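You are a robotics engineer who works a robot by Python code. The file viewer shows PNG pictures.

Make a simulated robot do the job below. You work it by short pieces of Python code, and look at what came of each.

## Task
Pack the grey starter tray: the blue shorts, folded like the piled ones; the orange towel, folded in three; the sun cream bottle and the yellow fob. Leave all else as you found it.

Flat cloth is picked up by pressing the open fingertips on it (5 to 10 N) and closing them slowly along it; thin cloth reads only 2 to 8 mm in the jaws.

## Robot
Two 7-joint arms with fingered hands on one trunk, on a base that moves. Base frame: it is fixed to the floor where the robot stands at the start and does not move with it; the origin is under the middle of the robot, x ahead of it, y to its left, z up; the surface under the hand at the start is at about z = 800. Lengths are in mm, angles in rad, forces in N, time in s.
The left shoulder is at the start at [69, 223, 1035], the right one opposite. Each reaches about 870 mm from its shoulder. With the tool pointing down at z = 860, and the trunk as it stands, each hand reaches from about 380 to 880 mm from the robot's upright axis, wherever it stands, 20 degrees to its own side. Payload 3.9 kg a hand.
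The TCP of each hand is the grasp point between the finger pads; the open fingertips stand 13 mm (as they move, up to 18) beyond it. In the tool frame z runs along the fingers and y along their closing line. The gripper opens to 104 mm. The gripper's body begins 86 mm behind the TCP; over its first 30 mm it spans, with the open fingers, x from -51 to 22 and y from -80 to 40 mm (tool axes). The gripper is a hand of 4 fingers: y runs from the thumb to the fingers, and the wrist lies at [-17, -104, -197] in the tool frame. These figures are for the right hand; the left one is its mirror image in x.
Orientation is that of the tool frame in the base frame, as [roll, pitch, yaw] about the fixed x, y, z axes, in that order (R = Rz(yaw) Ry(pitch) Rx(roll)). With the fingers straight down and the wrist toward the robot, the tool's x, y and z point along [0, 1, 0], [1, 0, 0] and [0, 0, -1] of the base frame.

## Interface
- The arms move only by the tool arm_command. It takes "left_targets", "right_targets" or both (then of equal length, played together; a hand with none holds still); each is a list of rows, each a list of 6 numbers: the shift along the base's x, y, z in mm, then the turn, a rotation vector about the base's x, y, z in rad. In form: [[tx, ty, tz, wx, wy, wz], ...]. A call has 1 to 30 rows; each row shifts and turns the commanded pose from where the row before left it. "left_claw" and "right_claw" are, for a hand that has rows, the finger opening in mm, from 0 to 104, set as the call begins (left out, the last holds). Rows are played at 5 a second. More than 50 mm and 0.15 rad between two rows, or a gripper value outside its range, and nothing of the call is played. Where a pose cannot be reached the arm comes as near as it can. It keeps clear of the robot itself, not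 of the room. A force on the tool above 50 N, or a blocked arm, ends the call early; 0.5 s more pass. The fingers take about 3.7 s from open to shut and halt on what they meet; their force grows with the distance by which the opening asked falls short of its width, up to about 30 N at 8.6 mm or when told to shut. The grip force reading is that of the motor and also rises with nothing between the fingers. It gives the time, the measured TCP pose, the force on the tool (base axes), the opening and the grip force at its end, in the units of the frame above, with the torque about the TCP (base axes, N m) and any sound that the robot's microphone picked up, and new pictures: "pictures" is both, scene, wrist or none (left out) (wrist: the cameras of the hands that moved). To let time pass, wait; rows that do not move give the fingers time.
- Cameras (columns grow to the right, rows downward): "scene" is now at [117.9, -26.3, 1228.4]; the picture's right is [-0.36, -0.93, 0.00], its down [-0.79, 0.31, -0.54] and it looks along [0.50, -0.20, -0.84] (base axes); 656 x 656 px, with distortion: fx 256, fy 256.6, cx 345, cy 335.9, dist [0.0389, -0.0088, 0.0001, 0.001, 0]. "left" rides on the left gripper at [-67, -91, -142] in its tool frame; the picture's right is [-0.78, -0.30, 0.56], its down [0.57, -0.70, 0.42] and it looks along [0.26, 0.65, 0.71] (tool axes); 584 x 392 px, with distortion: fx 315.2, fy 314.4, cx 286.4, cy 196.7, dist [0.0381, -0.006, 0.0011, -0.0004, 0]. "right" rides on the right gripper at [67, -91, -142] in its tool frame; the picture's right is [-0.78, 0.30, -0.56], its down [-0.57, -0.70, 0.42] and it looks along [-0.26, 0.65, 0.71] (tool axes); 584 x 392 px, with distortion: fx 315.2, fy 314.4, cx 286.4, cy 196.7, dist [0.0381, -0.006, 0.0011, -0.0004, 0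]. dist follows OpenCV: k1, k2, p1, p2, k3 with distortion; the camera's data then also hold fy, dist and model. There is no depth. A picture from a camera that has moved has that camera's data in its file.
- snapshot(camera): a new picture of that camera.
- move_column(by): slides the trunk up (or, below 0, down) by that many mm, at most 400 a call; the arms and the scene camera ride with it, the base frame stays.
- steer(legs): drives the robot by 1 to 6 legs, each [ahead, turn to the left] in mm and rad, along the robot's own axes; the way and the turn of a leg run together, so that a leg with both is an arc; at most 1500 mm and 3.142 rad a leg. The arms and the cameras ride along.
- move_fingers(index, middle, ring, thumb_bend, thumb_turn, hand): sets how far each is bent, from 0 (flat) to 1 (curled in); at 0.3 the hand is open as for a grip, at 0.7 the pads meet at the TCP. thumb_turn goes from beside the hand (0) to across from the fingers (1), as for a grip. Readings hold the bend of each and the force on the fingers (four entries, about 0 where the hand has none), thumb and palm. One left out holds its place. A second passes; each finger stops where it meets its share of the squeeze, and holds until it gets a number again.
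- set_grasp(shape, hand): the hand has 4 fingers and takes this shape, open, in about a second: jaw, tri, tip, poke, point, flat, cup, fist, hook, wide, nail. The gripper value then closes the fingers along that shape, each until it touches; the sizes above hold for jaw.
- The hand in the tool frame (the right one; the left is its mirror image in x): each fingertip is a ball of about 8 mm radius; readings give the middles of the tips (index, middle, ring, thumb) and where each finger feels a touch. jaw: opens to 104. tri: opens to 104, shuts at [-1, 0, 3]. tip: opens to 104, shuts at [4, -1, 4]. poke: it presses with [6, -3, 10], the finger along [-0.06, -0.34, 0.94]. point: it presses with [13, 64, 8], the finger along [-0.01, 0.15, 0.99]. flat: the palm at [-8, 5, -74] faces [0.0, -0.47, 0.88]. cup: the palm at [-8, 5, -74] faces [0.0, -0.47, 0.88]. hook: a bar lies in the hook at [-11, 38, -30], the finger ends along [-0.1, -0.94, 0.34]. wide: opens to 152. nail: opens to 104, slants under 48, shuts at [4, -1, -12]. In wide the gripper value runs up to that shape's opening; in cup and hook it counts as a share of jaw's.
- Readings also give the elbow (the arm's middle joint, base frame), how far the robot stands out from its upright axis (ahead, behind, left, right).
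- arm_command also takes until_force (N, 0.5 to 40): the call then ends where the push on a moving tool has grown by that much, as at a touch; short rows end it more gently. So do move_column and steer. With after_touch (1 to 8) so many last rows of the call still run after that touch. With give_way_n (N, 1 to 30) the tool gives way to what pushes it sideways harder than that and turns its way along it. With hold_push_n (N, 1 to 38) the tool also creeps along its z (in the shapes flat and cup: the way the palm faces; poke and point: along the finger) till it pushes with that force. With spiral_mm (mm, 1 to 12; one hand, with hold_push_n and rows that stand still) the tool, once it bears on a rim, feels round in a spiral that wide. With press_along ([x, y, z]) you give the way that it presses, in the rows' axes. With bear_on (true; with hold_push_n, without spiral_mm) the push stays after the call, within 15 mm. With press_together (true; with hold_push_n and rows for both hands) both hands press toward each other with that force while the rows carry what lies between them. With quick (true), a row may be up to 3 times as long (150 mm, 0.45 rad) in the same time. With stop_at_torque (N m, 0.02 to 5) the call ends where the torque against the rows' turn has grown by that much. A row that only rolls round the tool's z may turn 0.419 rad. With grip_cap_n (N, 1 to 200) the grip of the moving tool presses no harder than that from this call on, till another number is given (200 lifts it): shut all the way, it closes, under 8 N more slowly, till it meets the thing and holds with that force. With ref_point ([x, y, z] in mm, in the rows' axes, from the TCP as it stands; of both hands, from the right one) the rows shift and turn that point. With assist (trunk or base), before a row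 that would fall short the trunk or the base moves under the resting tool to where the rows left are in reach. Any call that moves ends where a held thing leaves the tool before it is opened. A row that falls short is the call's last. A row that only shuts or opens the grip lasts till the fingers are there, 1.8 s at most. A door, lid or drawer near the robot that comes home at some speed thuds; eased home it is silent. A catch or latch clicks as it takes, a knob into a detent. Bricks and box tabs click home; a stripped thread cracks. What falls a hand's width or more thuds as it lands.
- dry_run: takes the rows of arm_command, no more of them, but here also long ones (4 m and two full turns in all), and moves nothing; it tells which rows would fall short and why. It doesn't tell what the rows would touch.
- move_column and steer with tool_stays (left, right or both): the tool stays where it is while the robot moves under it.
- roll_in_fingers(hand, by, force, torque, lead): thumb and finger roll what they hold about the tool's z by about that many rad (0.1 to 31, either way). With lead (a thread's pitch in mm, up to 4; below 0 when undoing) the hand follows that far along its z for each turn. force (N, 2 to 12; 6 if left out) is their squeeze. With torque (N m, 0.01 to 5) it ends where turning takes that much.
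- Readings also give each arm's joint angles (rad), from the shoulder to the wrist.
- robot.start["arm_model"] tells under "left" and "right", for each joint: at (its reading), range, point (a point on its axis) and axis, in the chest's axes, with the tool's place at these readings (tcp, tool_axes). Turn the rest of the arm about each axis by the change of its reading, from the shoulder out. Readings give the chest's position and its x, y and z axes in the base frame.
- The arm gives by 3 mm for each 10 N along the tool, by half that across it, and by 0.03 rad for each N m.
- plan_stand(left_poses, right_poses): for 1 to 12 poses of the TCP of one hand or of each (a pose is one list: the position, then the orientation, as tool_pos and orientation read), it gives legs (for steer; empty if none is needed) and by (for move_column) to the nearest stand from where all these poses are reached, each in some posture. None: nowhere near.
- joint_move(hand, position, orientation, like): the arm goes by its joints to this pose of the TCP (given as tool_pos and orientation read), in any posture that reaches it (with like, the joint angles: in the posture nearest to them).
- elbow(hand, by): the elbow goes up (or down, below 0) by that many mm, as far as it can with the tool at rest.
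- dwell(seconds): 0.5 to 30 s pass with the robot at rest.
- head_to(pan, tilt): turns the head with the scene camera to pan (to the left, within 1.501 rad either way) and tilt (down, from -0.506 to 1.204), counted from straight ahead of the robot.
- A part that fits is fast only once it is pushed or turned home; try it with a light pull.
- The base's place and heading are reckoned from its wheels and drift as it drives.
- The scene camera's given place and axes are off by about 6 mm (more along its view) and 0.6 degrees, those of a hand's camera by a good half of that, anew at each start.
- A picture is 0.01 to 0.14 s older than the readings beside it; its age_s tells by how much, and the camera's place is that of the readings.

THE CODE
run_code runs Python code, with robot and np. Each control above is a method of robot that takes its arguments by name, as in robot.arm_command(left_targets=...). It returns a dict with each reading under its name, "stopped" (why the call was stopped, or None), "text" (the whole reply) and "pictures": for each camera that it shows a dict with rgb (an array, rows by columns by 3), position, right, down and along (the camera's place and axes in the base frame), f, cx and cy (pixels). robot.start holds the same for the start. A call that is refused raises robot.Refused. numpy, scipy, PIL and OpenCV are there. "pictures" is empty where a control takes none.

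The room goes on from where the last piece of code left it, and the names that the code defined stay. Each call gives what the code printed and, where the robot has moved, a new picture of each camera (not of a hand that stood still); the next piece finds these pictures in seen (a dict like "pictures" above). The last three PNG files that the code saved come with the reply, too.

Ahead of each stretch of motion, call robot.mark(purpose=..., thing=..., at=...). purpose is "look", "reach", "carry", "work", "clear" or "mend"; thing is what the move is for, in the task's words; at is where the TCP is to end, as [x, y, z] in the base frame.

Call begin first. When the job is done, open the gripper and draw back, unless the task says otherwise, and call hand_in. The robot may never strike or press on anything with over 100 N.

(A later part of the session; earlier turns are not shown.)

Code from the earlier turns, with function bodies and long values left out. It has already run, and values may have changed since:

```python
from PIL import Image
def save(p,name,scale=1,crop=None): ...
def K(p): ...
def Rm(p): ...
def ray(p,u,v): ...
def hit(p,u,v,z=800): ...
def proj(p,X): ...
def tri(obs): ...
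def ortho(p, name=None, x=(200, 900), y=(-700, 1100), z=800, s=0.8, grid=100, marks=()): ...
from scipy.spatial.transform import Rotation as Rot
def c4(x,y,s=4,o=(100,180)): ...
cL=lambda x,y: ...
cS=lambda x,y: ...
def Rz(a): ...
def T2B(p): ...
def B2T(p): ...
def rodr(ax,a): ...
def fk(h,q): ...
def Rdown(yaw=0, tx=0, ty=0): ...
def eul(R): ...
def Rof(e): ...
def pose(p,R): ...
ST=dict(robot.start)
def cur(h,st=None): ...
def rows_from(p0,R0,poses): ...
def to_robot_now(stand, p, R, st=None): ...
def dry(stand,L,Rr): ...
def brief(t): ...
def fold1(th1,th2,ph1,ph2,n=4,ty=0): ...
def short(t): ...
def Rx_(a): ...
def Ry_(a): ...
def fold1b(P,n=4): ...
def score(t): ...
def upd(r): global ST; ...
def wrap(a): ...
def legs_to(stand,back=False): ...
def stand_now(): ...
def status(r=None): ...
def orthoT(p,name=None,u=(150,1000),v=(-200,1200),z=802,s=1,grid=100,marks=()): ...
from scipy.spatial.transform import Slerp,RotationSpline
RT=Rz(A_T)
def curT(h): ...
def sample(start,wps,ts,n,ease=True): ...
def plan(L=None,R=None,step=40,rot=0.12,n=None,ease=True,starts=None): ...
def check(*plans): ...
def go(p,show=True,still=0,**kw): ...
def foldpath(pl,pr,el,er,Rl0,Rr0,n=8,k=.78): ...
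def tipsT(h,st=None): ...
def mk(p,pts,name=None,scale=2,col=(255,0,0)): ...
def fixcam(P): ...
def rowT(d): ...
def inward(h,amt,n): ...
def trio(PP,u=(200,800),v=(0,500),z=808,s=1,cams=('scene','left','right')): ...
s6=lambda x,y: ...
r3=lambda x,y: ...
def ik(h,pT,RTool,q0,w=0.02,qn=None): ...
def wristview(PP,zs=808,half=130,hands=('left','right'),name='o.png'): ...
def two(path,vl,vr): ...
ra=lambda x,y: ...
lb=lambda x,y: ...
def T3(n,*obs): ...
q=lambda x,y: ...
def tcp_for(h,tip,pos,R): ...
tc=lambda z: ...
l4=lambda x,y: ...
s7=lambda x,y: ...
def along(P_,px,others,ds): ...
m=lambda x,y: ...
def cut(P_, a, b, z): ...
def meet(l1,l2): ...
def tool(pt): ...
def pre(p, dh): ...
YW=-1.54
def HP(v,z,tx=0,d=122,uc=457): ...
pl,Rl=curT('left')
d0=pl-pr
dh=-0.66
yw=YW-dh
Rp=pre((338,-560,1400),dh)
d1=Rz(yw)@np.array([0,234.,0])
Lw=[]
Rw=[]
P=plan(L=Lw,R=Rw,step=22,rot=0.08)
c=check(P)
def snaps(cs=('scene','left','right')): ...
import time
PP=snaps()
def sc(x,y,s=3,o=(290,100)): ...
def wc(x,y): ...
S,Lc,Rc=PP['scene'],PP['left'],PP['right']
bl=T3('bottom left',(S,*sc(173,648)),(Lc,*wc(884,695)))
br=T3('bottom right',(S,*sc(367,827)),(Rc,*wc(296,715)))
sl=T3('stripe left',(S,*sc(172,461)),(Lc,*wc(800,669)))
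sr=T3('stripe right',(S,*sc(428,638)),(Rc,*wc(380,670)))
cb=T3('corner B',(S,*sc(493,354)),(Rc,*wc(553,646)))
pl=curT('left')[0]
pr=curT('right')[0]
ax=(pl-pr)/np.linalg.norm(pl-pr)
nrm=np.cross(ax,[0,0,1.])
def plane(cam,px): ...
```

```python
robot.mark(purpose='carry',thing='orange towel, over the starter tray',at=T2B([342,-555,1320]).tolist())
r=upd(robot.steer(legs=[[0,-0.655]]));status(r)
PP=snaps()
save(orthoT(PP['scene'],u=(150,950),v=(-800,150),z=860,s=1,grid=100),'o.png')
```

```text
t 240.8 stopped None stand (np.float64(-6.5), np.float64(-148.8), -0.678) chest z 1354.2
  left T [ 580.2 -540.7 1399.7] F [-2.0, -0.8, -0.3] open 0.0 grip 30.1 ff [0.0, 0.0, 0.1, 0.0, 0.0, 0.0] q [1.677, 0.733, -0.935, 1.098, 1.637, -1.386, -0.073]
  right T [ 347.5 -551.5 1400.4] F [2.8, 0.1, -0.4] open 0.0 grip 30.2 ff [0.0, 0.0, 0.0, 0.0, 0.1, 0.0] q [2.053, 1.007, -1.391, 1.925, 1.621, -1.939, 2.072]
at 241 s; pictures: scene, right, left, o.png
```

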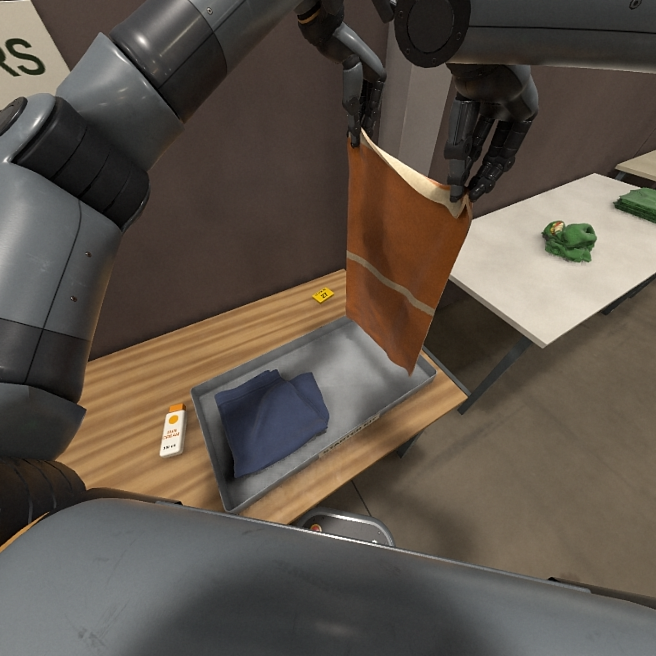

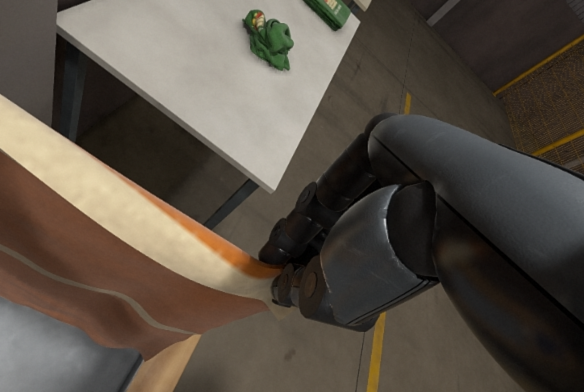

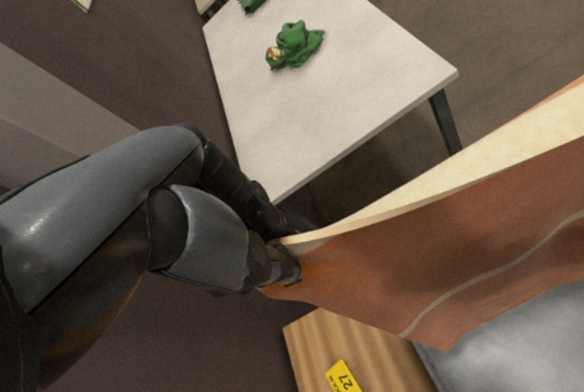

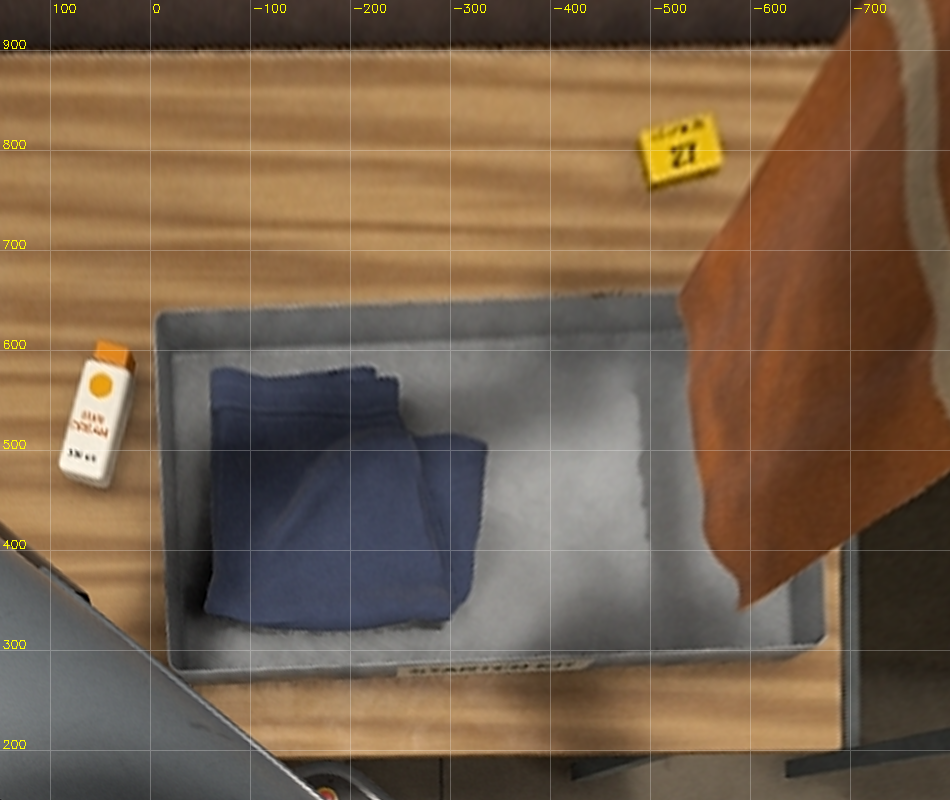

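```python
time.sleep(1.5)
PP=snaps()
ims=[orthoT(PP[h],u=(200,720),v=(-720,-300),z=860,s=1.2,grid=50) for h in('scene','left','right')]
Image.fromarray(np.hstack(ims)).save('o.png')
save(PP['scene'],'s.png',3,crop=(260,100,530,460))
```

```text
at 245 s; pictures: o.png, s.png
```

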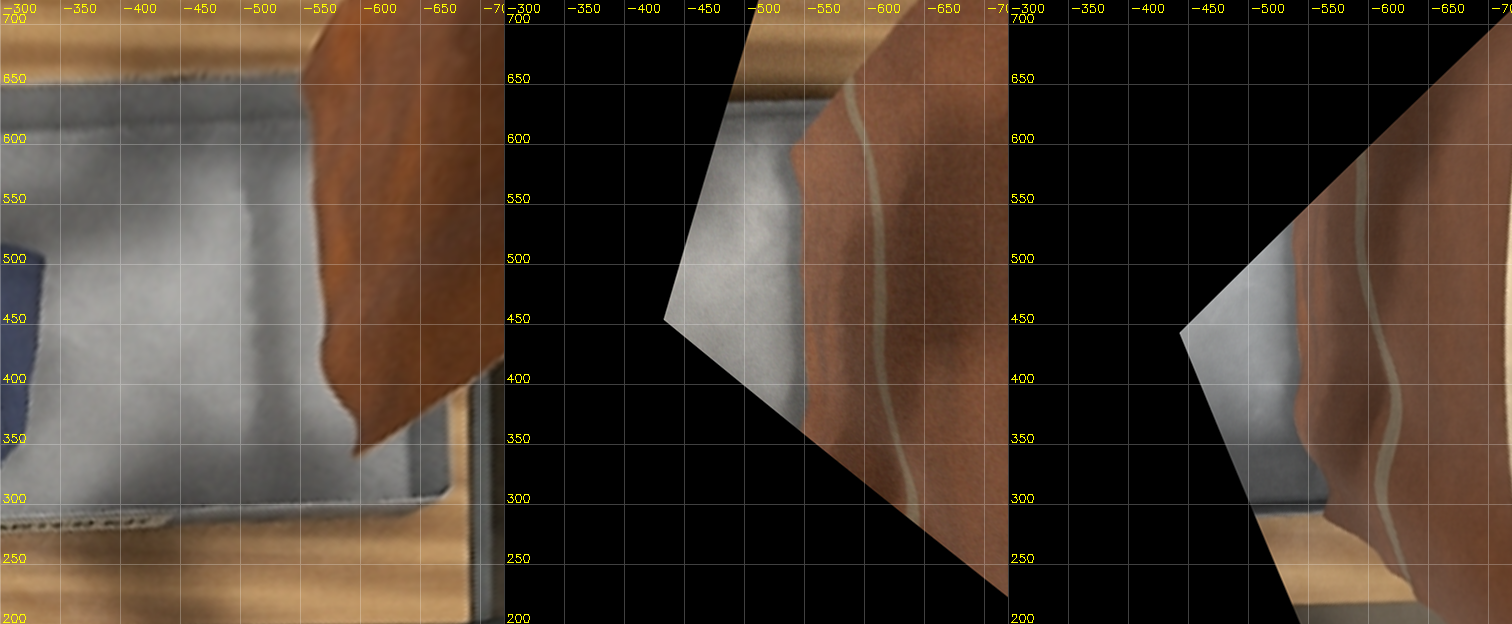

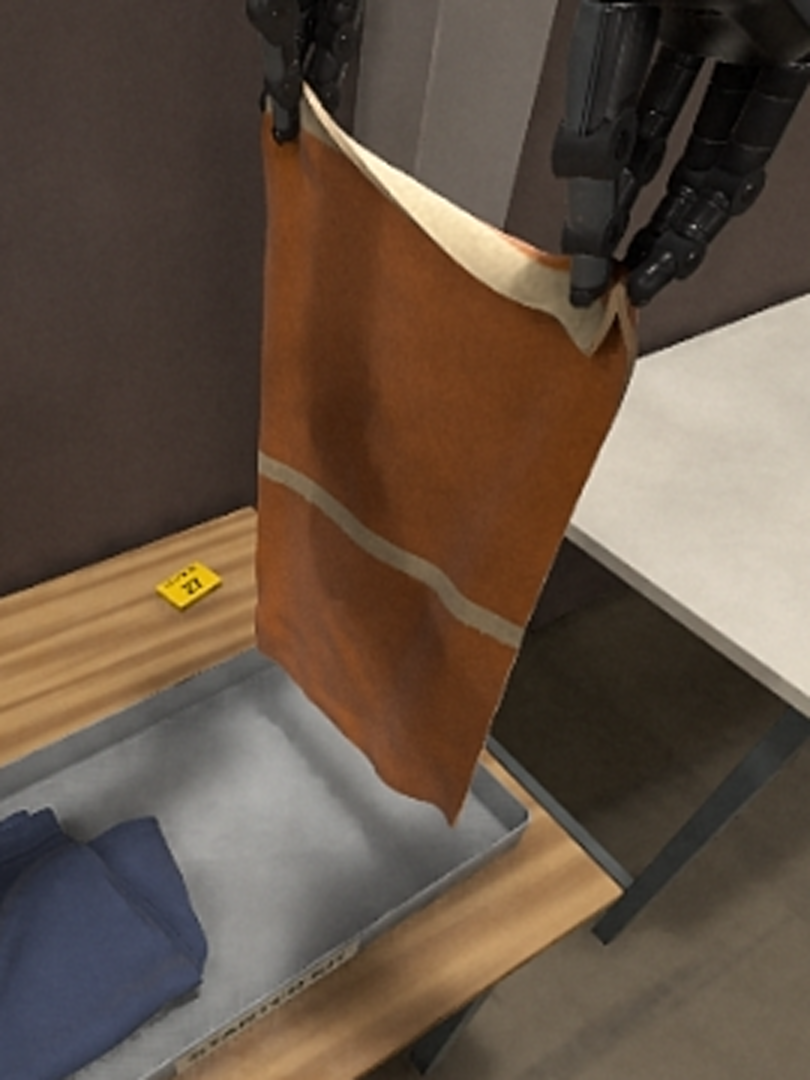

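```python
YW=-1.53
def HP(v,z,txL=0,txR=0,d=115.5,uc=470,dzl=0):
    uc=uc+0.04*(-550-v)
    return ((uc+d,v+d*0.042,z+dzl),Rdown(YW,txL)),((uc-d,v-d*0.042,z),Rdown(YW,txR))
robot.mark(purpose='work',thing='orange towel, fold in three into the tray',at=T2B(HP(-372,1108)[1][0]).tolist())
r=upd(robot.move_column(by=-75));status(r)
way=[HP(-562,1280,dzl=2),HP(-547,1256,dzl=4),HP(-516,1238,dzl=4),HP(-480,1208,dzl=4),HP(-372,1108,dzl=4)]
P=plan(L=[w[0] for w in way],R=[w[1] for w in way],step=17);c=check(P);print(c)
assert 'every' in c[2]
r=go(P,still=1)
time.sleep(1)
PP=snaps()
save(PP['scene'],'s.png',3.5,crop=(230,230,490,500))
ims=[orthoT(PP[h],u=(200,720),v=(-720,-250),z=805,s=1.1,grid=50) for h in('scene','left','right')]
Image.fromarray(np.hstack(ims)).save('o.png')
```

```text
t 247.1 stopped None stand (np.float64(-6.4), np.float64(-148.8), -0.678) chest z 1278.7
  left T [ 579.  -541.6 1325. ] F [-1.5, -0.5, -0.4] open 0.0 grip 29.4 ff [0.0, 0.0, 0.0, 0.0, 0.0, 0.0] q [1.681, 0.735, -0.941, 1.096, 1.642, -1.384, -0.073]
  right T [ 347.4 -552.1 1326.2] F [1.6, -0.1, -0.4] open 0.0 grip 30.2 ff [0.1, 0.1, 0.1, 0.0, 0.0, 0.0] q [2.054, 1.005, -1.391, 1.922, 1.621, -1.939, 2.07]
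(19, 1, 'every row is in reach')
t 251.7 stopped None stand (np.float64(-6.5), np.float64(-148.8), -0.678) chest z 1279.5
  left T [ 578.2 -366.7 1111.6] F [-1.3, -0.5, -0.3] open 0.0 grip 29.7 ff [0.0, 0.0, 0.1, 0.0, 0.1, 0.0] q [1.007, 1.363, -0.883, 1.95, 1.632, -0.976, -0.052]
  right T [ 345.9 -377.  1107.3] F [1.7, -0.3, -0.2] open 0.0 grip 30.0 ff [0.0, 0.0, 0.0, 0.0, 0.1, 0.0] q [1.993, 0.531, -1.607, 2.131, 1.62, -1.726, 2.768]
  # left joints allow a turn about the tool's z of: [2.793, -0.698]
  # right joints allow a turn about the tool's z of: [0.349, -2.094]
at 253 s; pictures: scene, right, left, s.png, o.png
```

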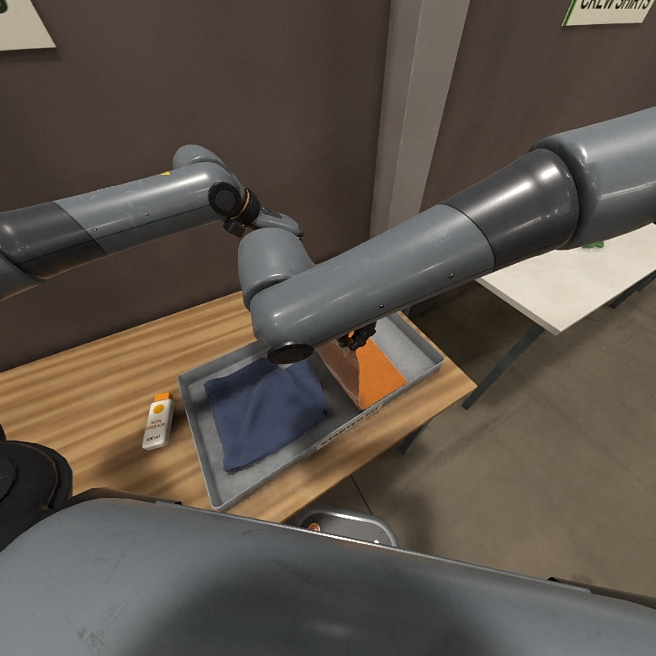

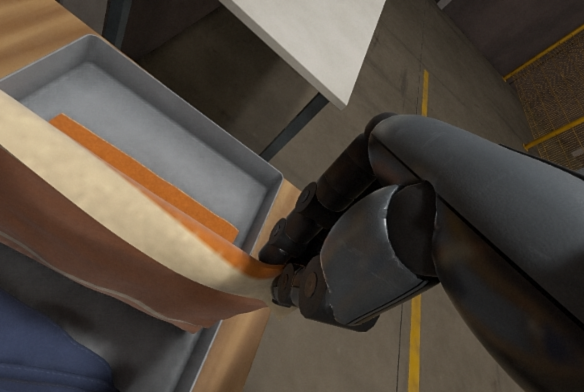

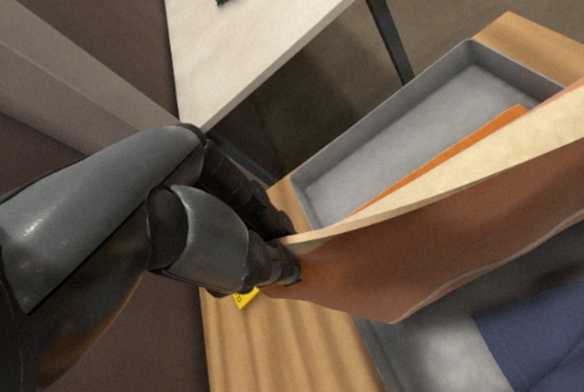

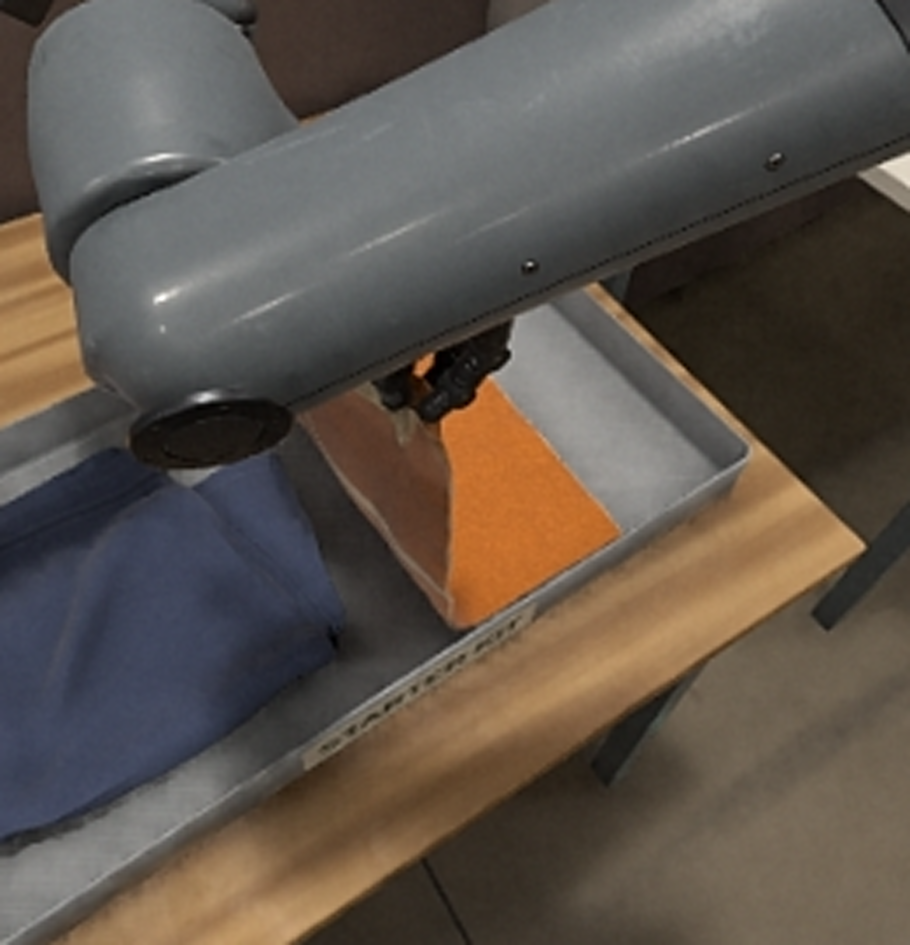

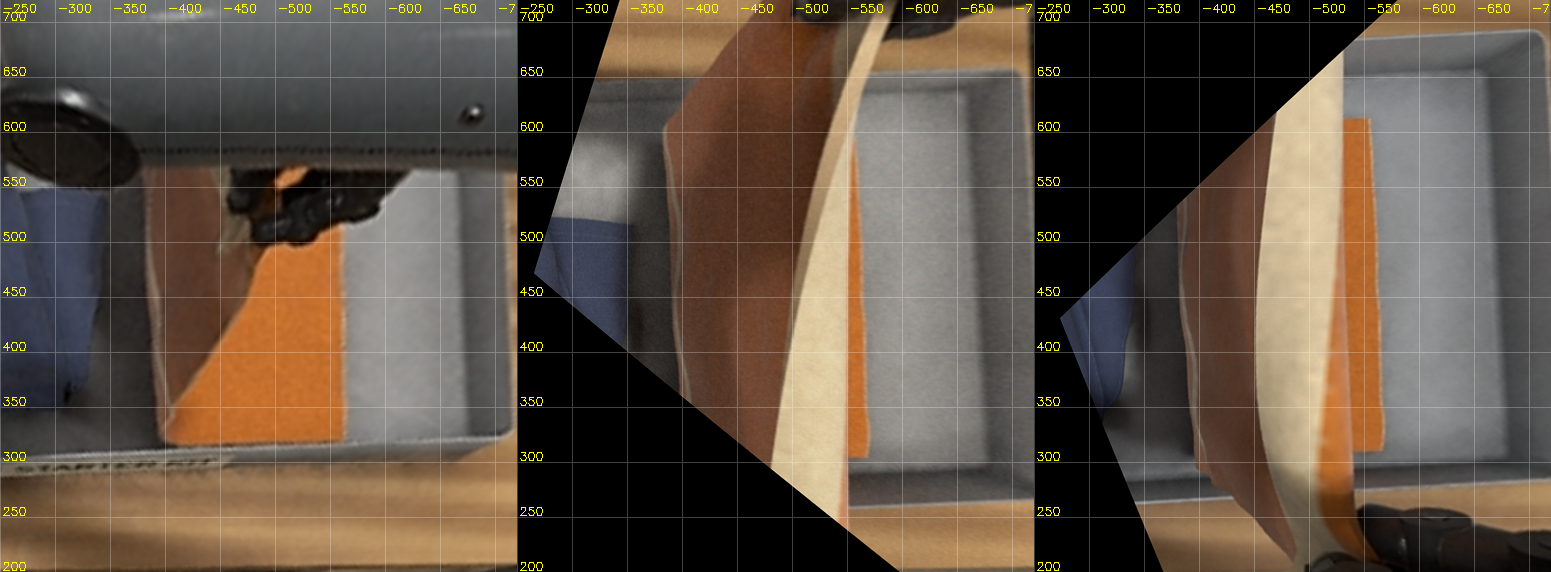

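```python
way=[HP(-405,1102,dzl=4),HP(-450,1072,dzl=4),HP(-505,1017,dzl=4),HP(-560,962,dzl=4)]
P=plan(L=[w[0] for w in way],R=[w[1] for w in way],step=17)
way3=[HP(-500,905,-0.25,-0.1),HP(-450,862,-0.5,-0.2),HP(-420,838,-0.65,-0.25)]
P3=plan(L=[w[0] for w in way3],R=[w[1] for w in way3],step=17,starts={'left':way[-1][0],'right':way[-1][1]})
c=check(P,P3);print(c)
assert 'every' in check(P)[2]
r=go(P,still=1)
time.sleep(0.8)
PP=snaps()
save(PP['scene'],'s.png',4.5,crop=(290,270,490,470))
ims=[orthoT(PP[h],u=(200,720),v=(-720,-250),z=810,s=1.1,grid=50) for h in('scene','left','right')]
Image.fromarray(np.hstack(ims)).save('o.png')
```

```text
(27, 1, 'every row is in reach')
t 256.5 stopped None stand (np.float64(-6.5), np.float64(-148.8), -0.678) chest z 1279.0
  left T [ 585.5 -555.2  965.2] F [-1.4, -0.6, 0.0] open 0.0 grip 30.7 ff [0.1, 0.0, 0.0, 0.0, 0.1, 0.1] q [1.143, 0.62, -1.126, 1.187, 1.381, -0.833, -0.131]
  right T [ 355.5 -565.7  961.5] F [2.0, -0.1, -0.1] open 0.0 grip 29.7 ff [0.0, 0.0, 0.1, 0.1, 0.0, 0.0] q [1.719, 0.735, -2.007, 1.986, 1.121, -1.384, 2.566]
  # left joints allow a turn about the tool's z of: [0.524, -0.698]
  # right joints allow a turn about the tool's z of: [1.396, -6.283]
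at 257 s; pictures: scene, right, left, s.png, o.png
```

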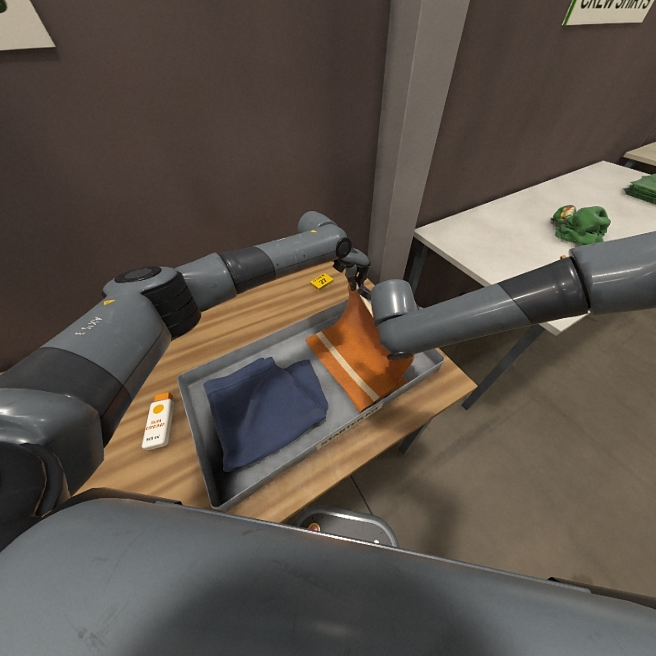

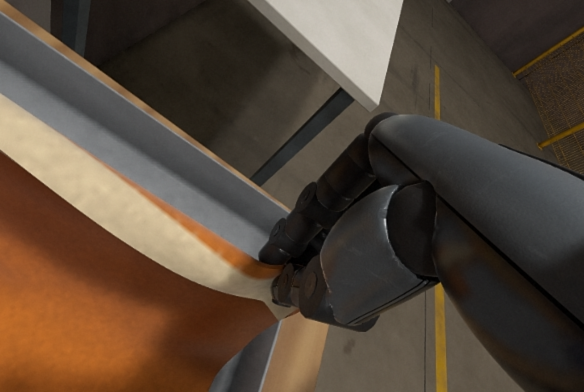

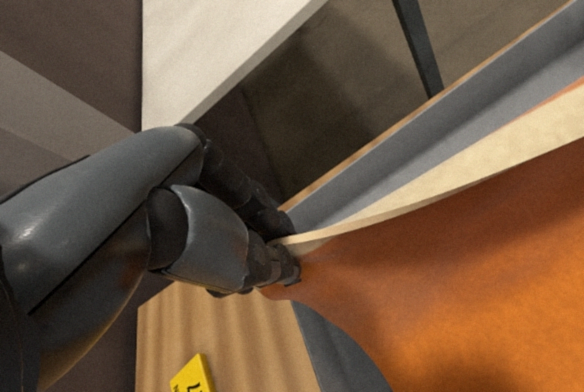

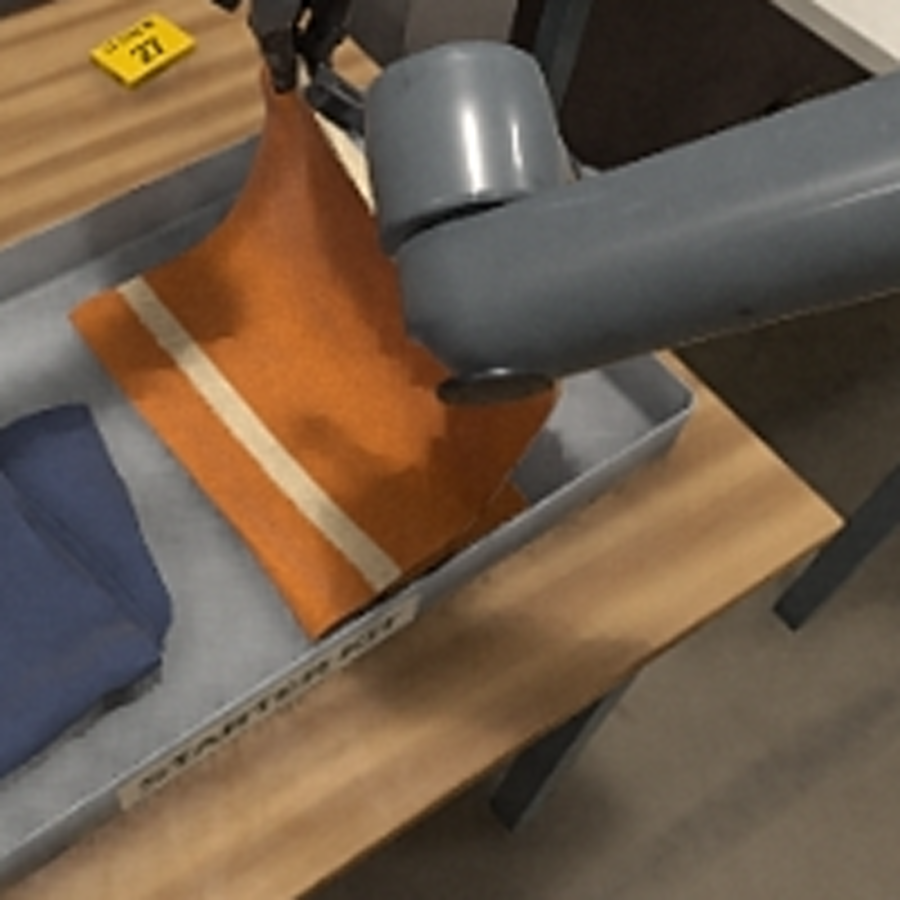

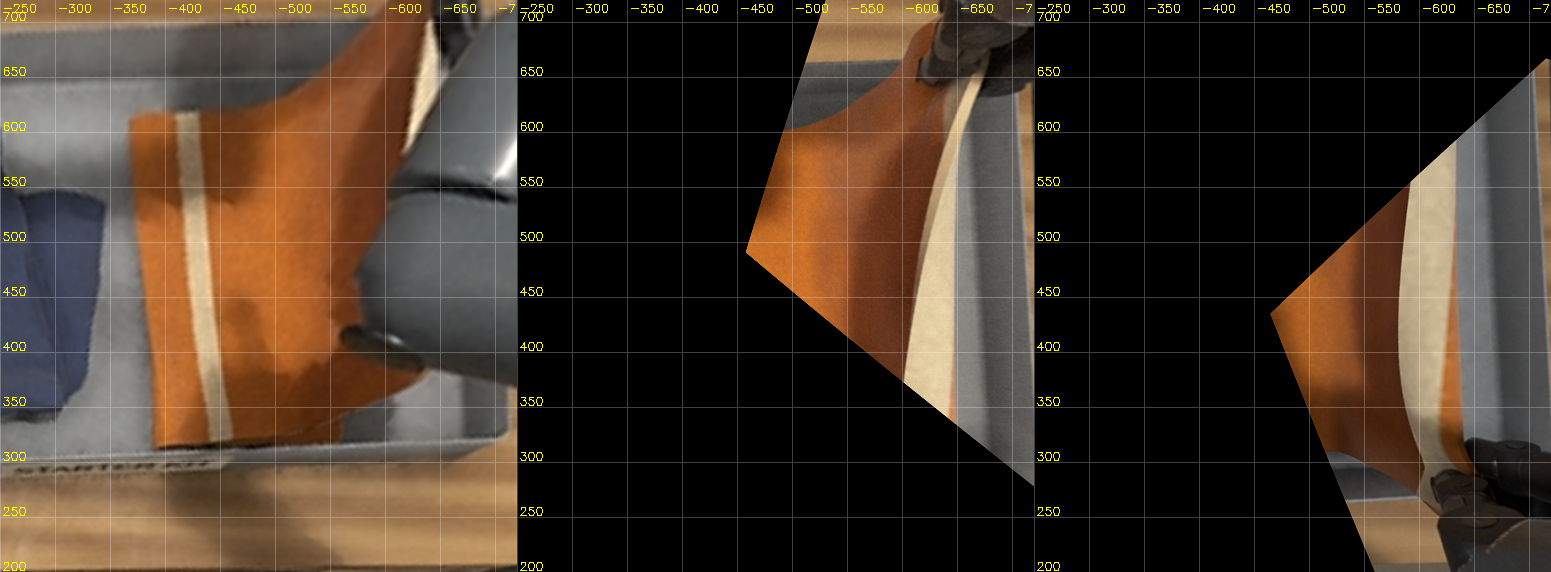

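```python
def meas_fold(PP,z=810,name='o.png',v=(-620,-330),u=(280,660)):
    im=orthoT(PP['scene'],u=u,v=v,z=z,s=2.4,grid=50);Image.fromarray(im).save(name)
way=[HP(-564,986,dzl=29,d=114.5)]
P=plan(L=[w[0] for w in way],R=[w[1] for w in way],step=12)
r=go(P,still=1)
time.sleep(0.5)
PP=snaps(('scene',))
meas_fold(PP)
```

```text
t 258.1 stopped None stand (np.float64(-6.5), np.float64(-148.8), -0.678) chest z 1279.4
  left T [ 585.9 -558.9 1015.8] F [-2.2, -0.6, -0.8] open 0.0 grip 29.8 ff [0.0, 0.1, 0.1, 0.1, 0.1, 0.0] q [1.199, 0.654, -1.089, 1.236, 1.395, -0.911, -0.096]
  right T [ 356.5 -568.3  986.7] F [2.6, 0.2, 0.2] open 0.0 grip 29.9 ff [0.0, 0.0, 0.1, 0.0, 0.1, 0.0] q [1.766, 0.77, -1.993, 2.016, 1.154, -1.4, 2.532]
  # left joints allow a turn about the tool's z of: [0.524, -0.873]
  # right joints allow a turn about the tool's z of: [0.873, -6.283]
at 258 s; pictures: scene, right, left, o.png
```

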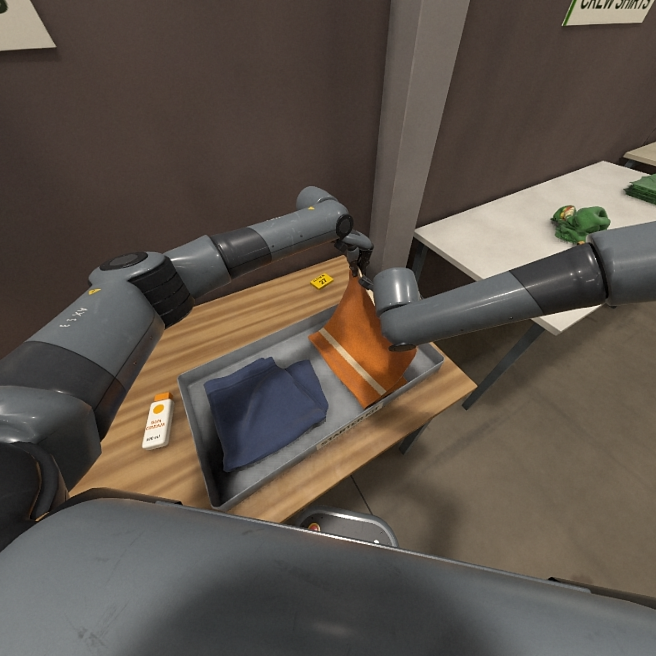

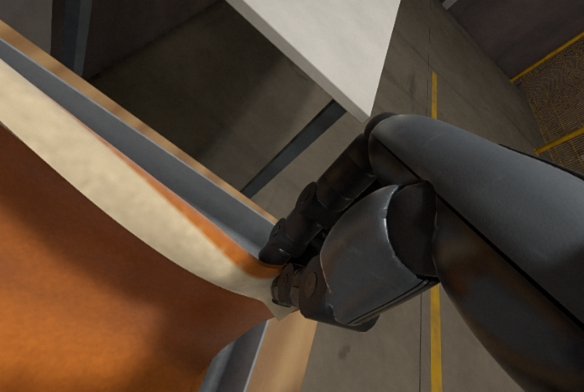

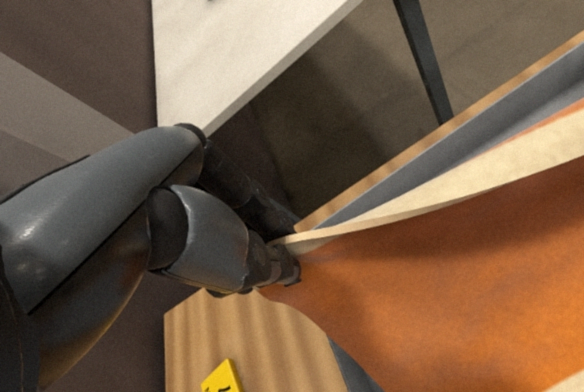

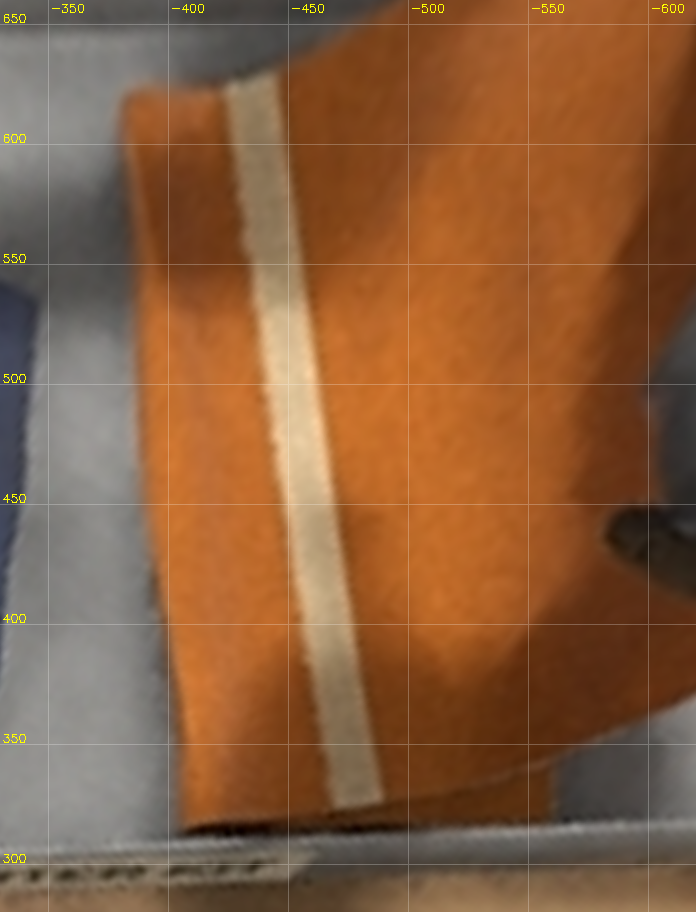

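```python
Lq=((571,-588,1008),Rdown(YW-0.12));Rq=((344,-566,979),Rdown(YW-0.12))
print(np.linalg.norm(np.subtract(Lq[0],Rq[0])))
P=plan(L=[Lq],R=[Rq],step=10)
r=go(P,still=1)
time.sleep(0.5)
PP=snaps(('scene',))
meas_fold(PP)
```

```text
229.89997825141262
t 259.5 stopped None stand (np.float64(-6.5), np.float64(-148.8), -0.678) chest z 1279.4
  left T [ 570.5 -588.3 1007.4] F [-1.4, -0.2, -0.6] open 0.0 grip 30.0 ff [0.0, 0.0, 0.1, 0.1, 0.0, 0.0] q [1.237, 0.524, -1.07, 1.063, 1.473, -0.932, -0.293]
  right T [ 343.3 -566.2  978.8] F [1.9, -0.3, 0.2] open 0.0 grip 29.8 ff [0.1, 0.0, 0.0, 0.0, 0.0, 0.0] q [1.744, 0.754, -1.976, 2.011, 1.213, -1.457, 2.637]
  # left joints allow a turn about the tool's z of: [0.349, -0.873]
  # right joints allow a turn about the tool's z of: [1.396, -6.283]
at 260 s; pictures: scene, right, left, o.png
```

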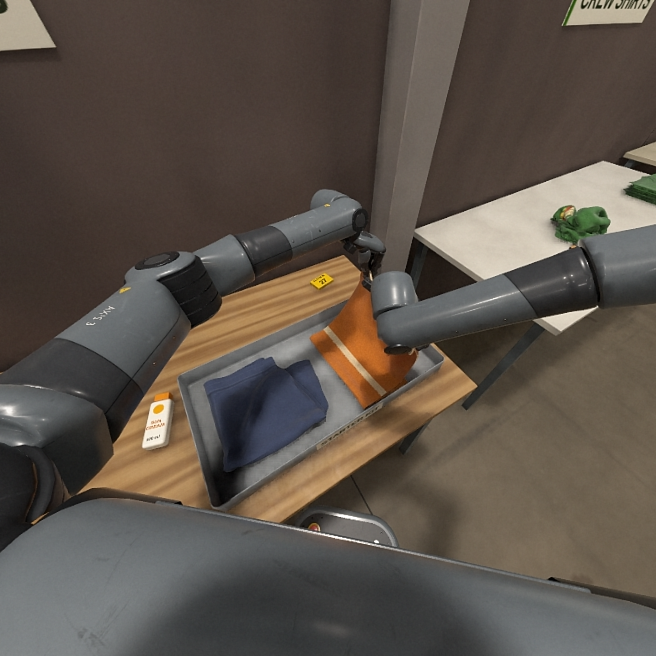

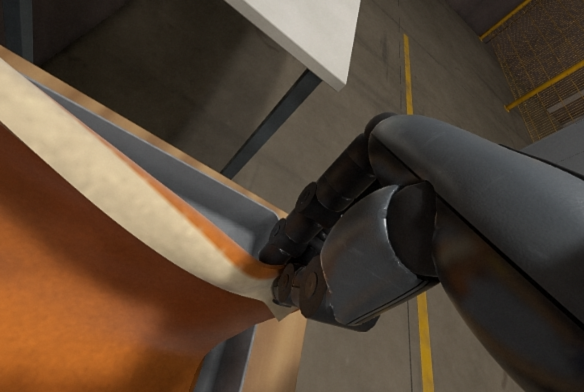

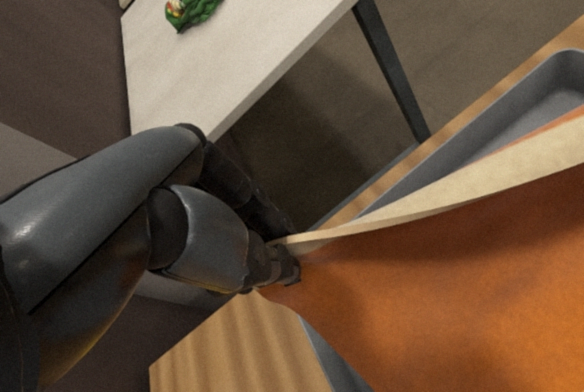

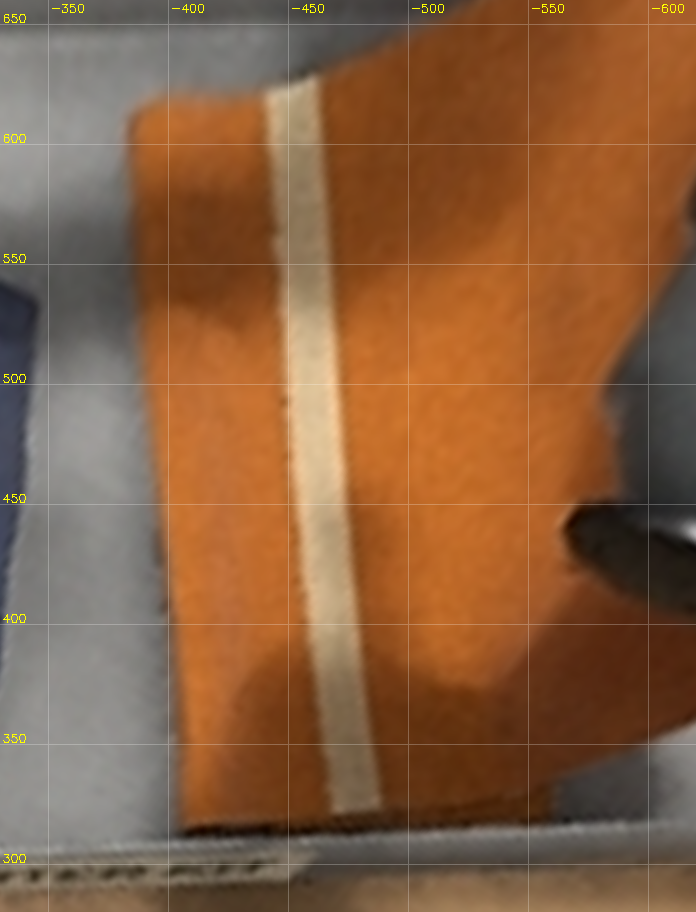

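```python
Lw=[((573,-566,982),Rdown(YW-0.05)),((575,-547,956),Rdown(YW)),((574,-522,934),Rdown(YW,-0.12)),((572,-490,903),Rdown(YW,-0.3))]
Rw=[((344,-564,966),Rdown(YW-0.05)),((345,-559,953),Rdown(YW)),((344,-535,931),Rdown(YW,-0.05)),((342,-503,900),Rdown(YW,-0.12))]
P=plan(L=Lw,R=Rw,step=12);c=check(P);print(c);assert 'every' in c[2]
r=go(P,still=1)
time.sleep(0.5)
PP=snaps()
meas_fold(PP)
save(PP['scene'],'s.png',4.5,crop=(290,270,490,470))
```

```text
(13, 1, 'every row is in reach')
t 262.7 stopped None stand (np.float64(-6.5), np.float64(-148.8), -0.678) chest z 1279.2
  left T [ 572.8 -489.8  903.9] F [-1.3, -0.5, -0.1] open 0.0 grip 30.2 ff [0.0, 0.0, 0.1, 0.1, 0.0, 0.1] q [0.789, 0.859, -1.072, 1.524, 1.293, -0.398, -0.182]
  right T [ 342.  -502.1  899.9] F [2.1, 0.1, 0.1] open 0.0 grip 30.2 ff [0.1, 0.1, 0.0, 0.1, 0.0, 0.0] q [1.627, 0.475, -2.063, 1.941, 1.04, -1.52, 2.812]
  # left joints allow a turn about the tool's z of: [0.0, 0.0]
  # right joints allow a turn about the tool's z of: [0.524, -6.283]
at 263 s; pictures: scene, right, left, o.png, s.png
```

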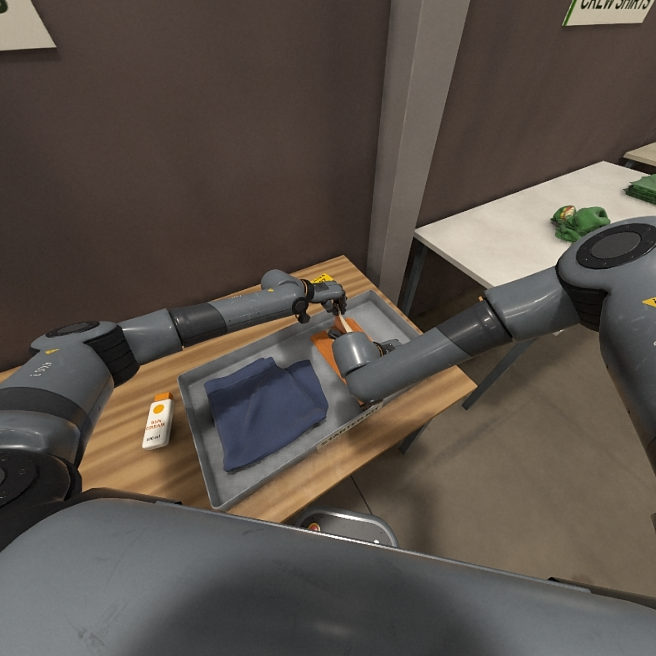

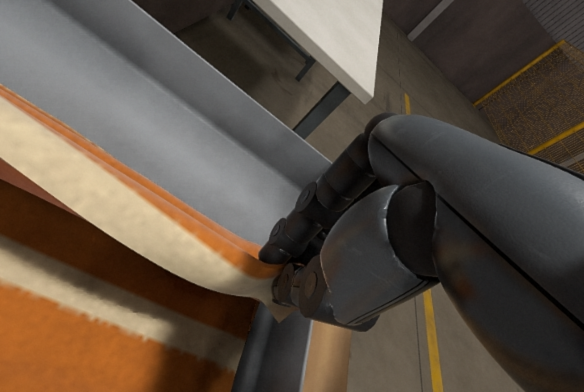

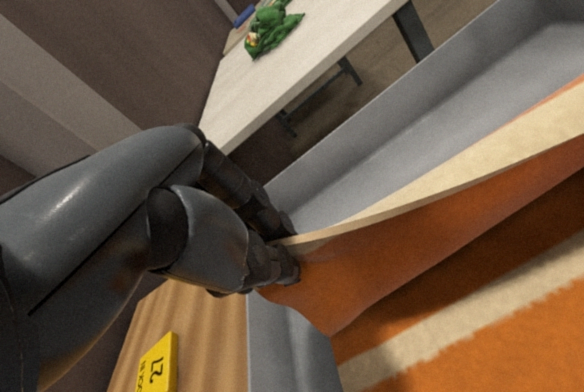

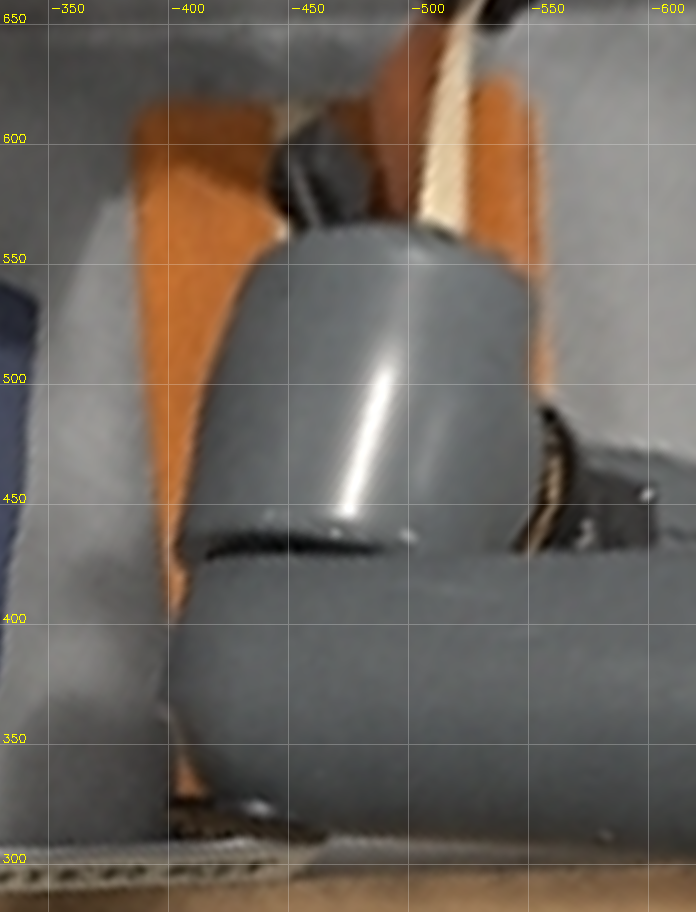

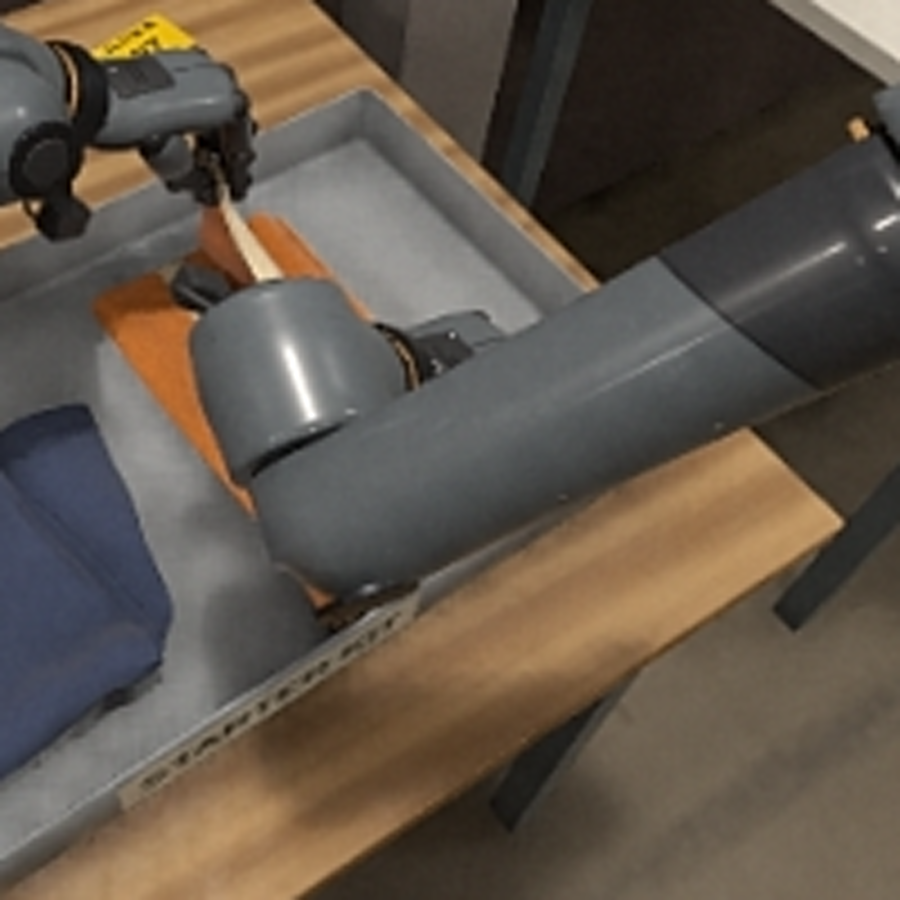

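```python
for tx in(-0.35,-0.5,-0.65):
    print(tx,ik('left',(569,-413,840),Rdown(YW,tx),np.array(ST['left_joint angles'])))
for tx in(-0.0,-0.15,-0.3):
    print(tx,ik('right',(339,-436,838),Rdown(YW,tx),np.array(ST['right_joint angles'])))
Lw=[((571,-450,866),Rdown(YW,-0.45)),((569,-413,840),Rdown(YW,-0.55))]
Rw=[((341,-468,864),Rdown(YW,-0.17)),((339,-436,838),Rdown(YW,-0.2))]
P=plan(L=Lw,R=Rw,step=12);c=check(P);print(c)
ims=[]
for z in (860,812):
  ims.append(np.hstack([orthoT(PP['left'],u=(500,700),v=(-600,-380),z=z,s=2,grid=50),orthoT(PP['right'],u=(250,450),v=(-600,-380),z=z,s=2,grid=50)]))
Image.fromarray(np.vstack(ims)).save('o.png')
```

```text
-0.35 (array([ 0.6,  0.9, -1. ,  1.6,  1.5, -0.3, -0.5]), np.float64(0.07285056755040405), array([ 439.8,   40.4, 1139.1]))
-0.5 (array([ 0.3,  0.8, -0.6,  1.5,  1.7, -0.4, -1. ]), np.float64(0.10798189293149653), array([ 397.5,   49.6, 1087.1]))
-0.65 (array([ 0.7,  1. , -1.5,  1.4,  1. ,  0.5,  0.2]), np.float64(0.07686626976191391), array([ 454.2,   28.5, 1160.5]))
-0.0 (array([ 1.5,  0.3, -2.1,  1.8,  1. , -1.5,  2.9]), np.float64(0.005162361325876108), array([ 154. , -548.8, 1258.9]))
-0.15 (array([ 1.5,  0.2, -2.1,  1.8,  1. , -1.6,  2.9]), np.float64(0.010471179336678118), array([ 169.4, -523.9, 1249.2]))
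-0.3 (array([ 1.5,  0.1, -2.1,  1.7,  1. , -1.7,  3. ]), np.float64(0.016745913047185264), array([ 180.9, -497.7, 1235.8]))
(9, 1, 'every row is in reach')
at 263 s; pictures: scene, o.png
```

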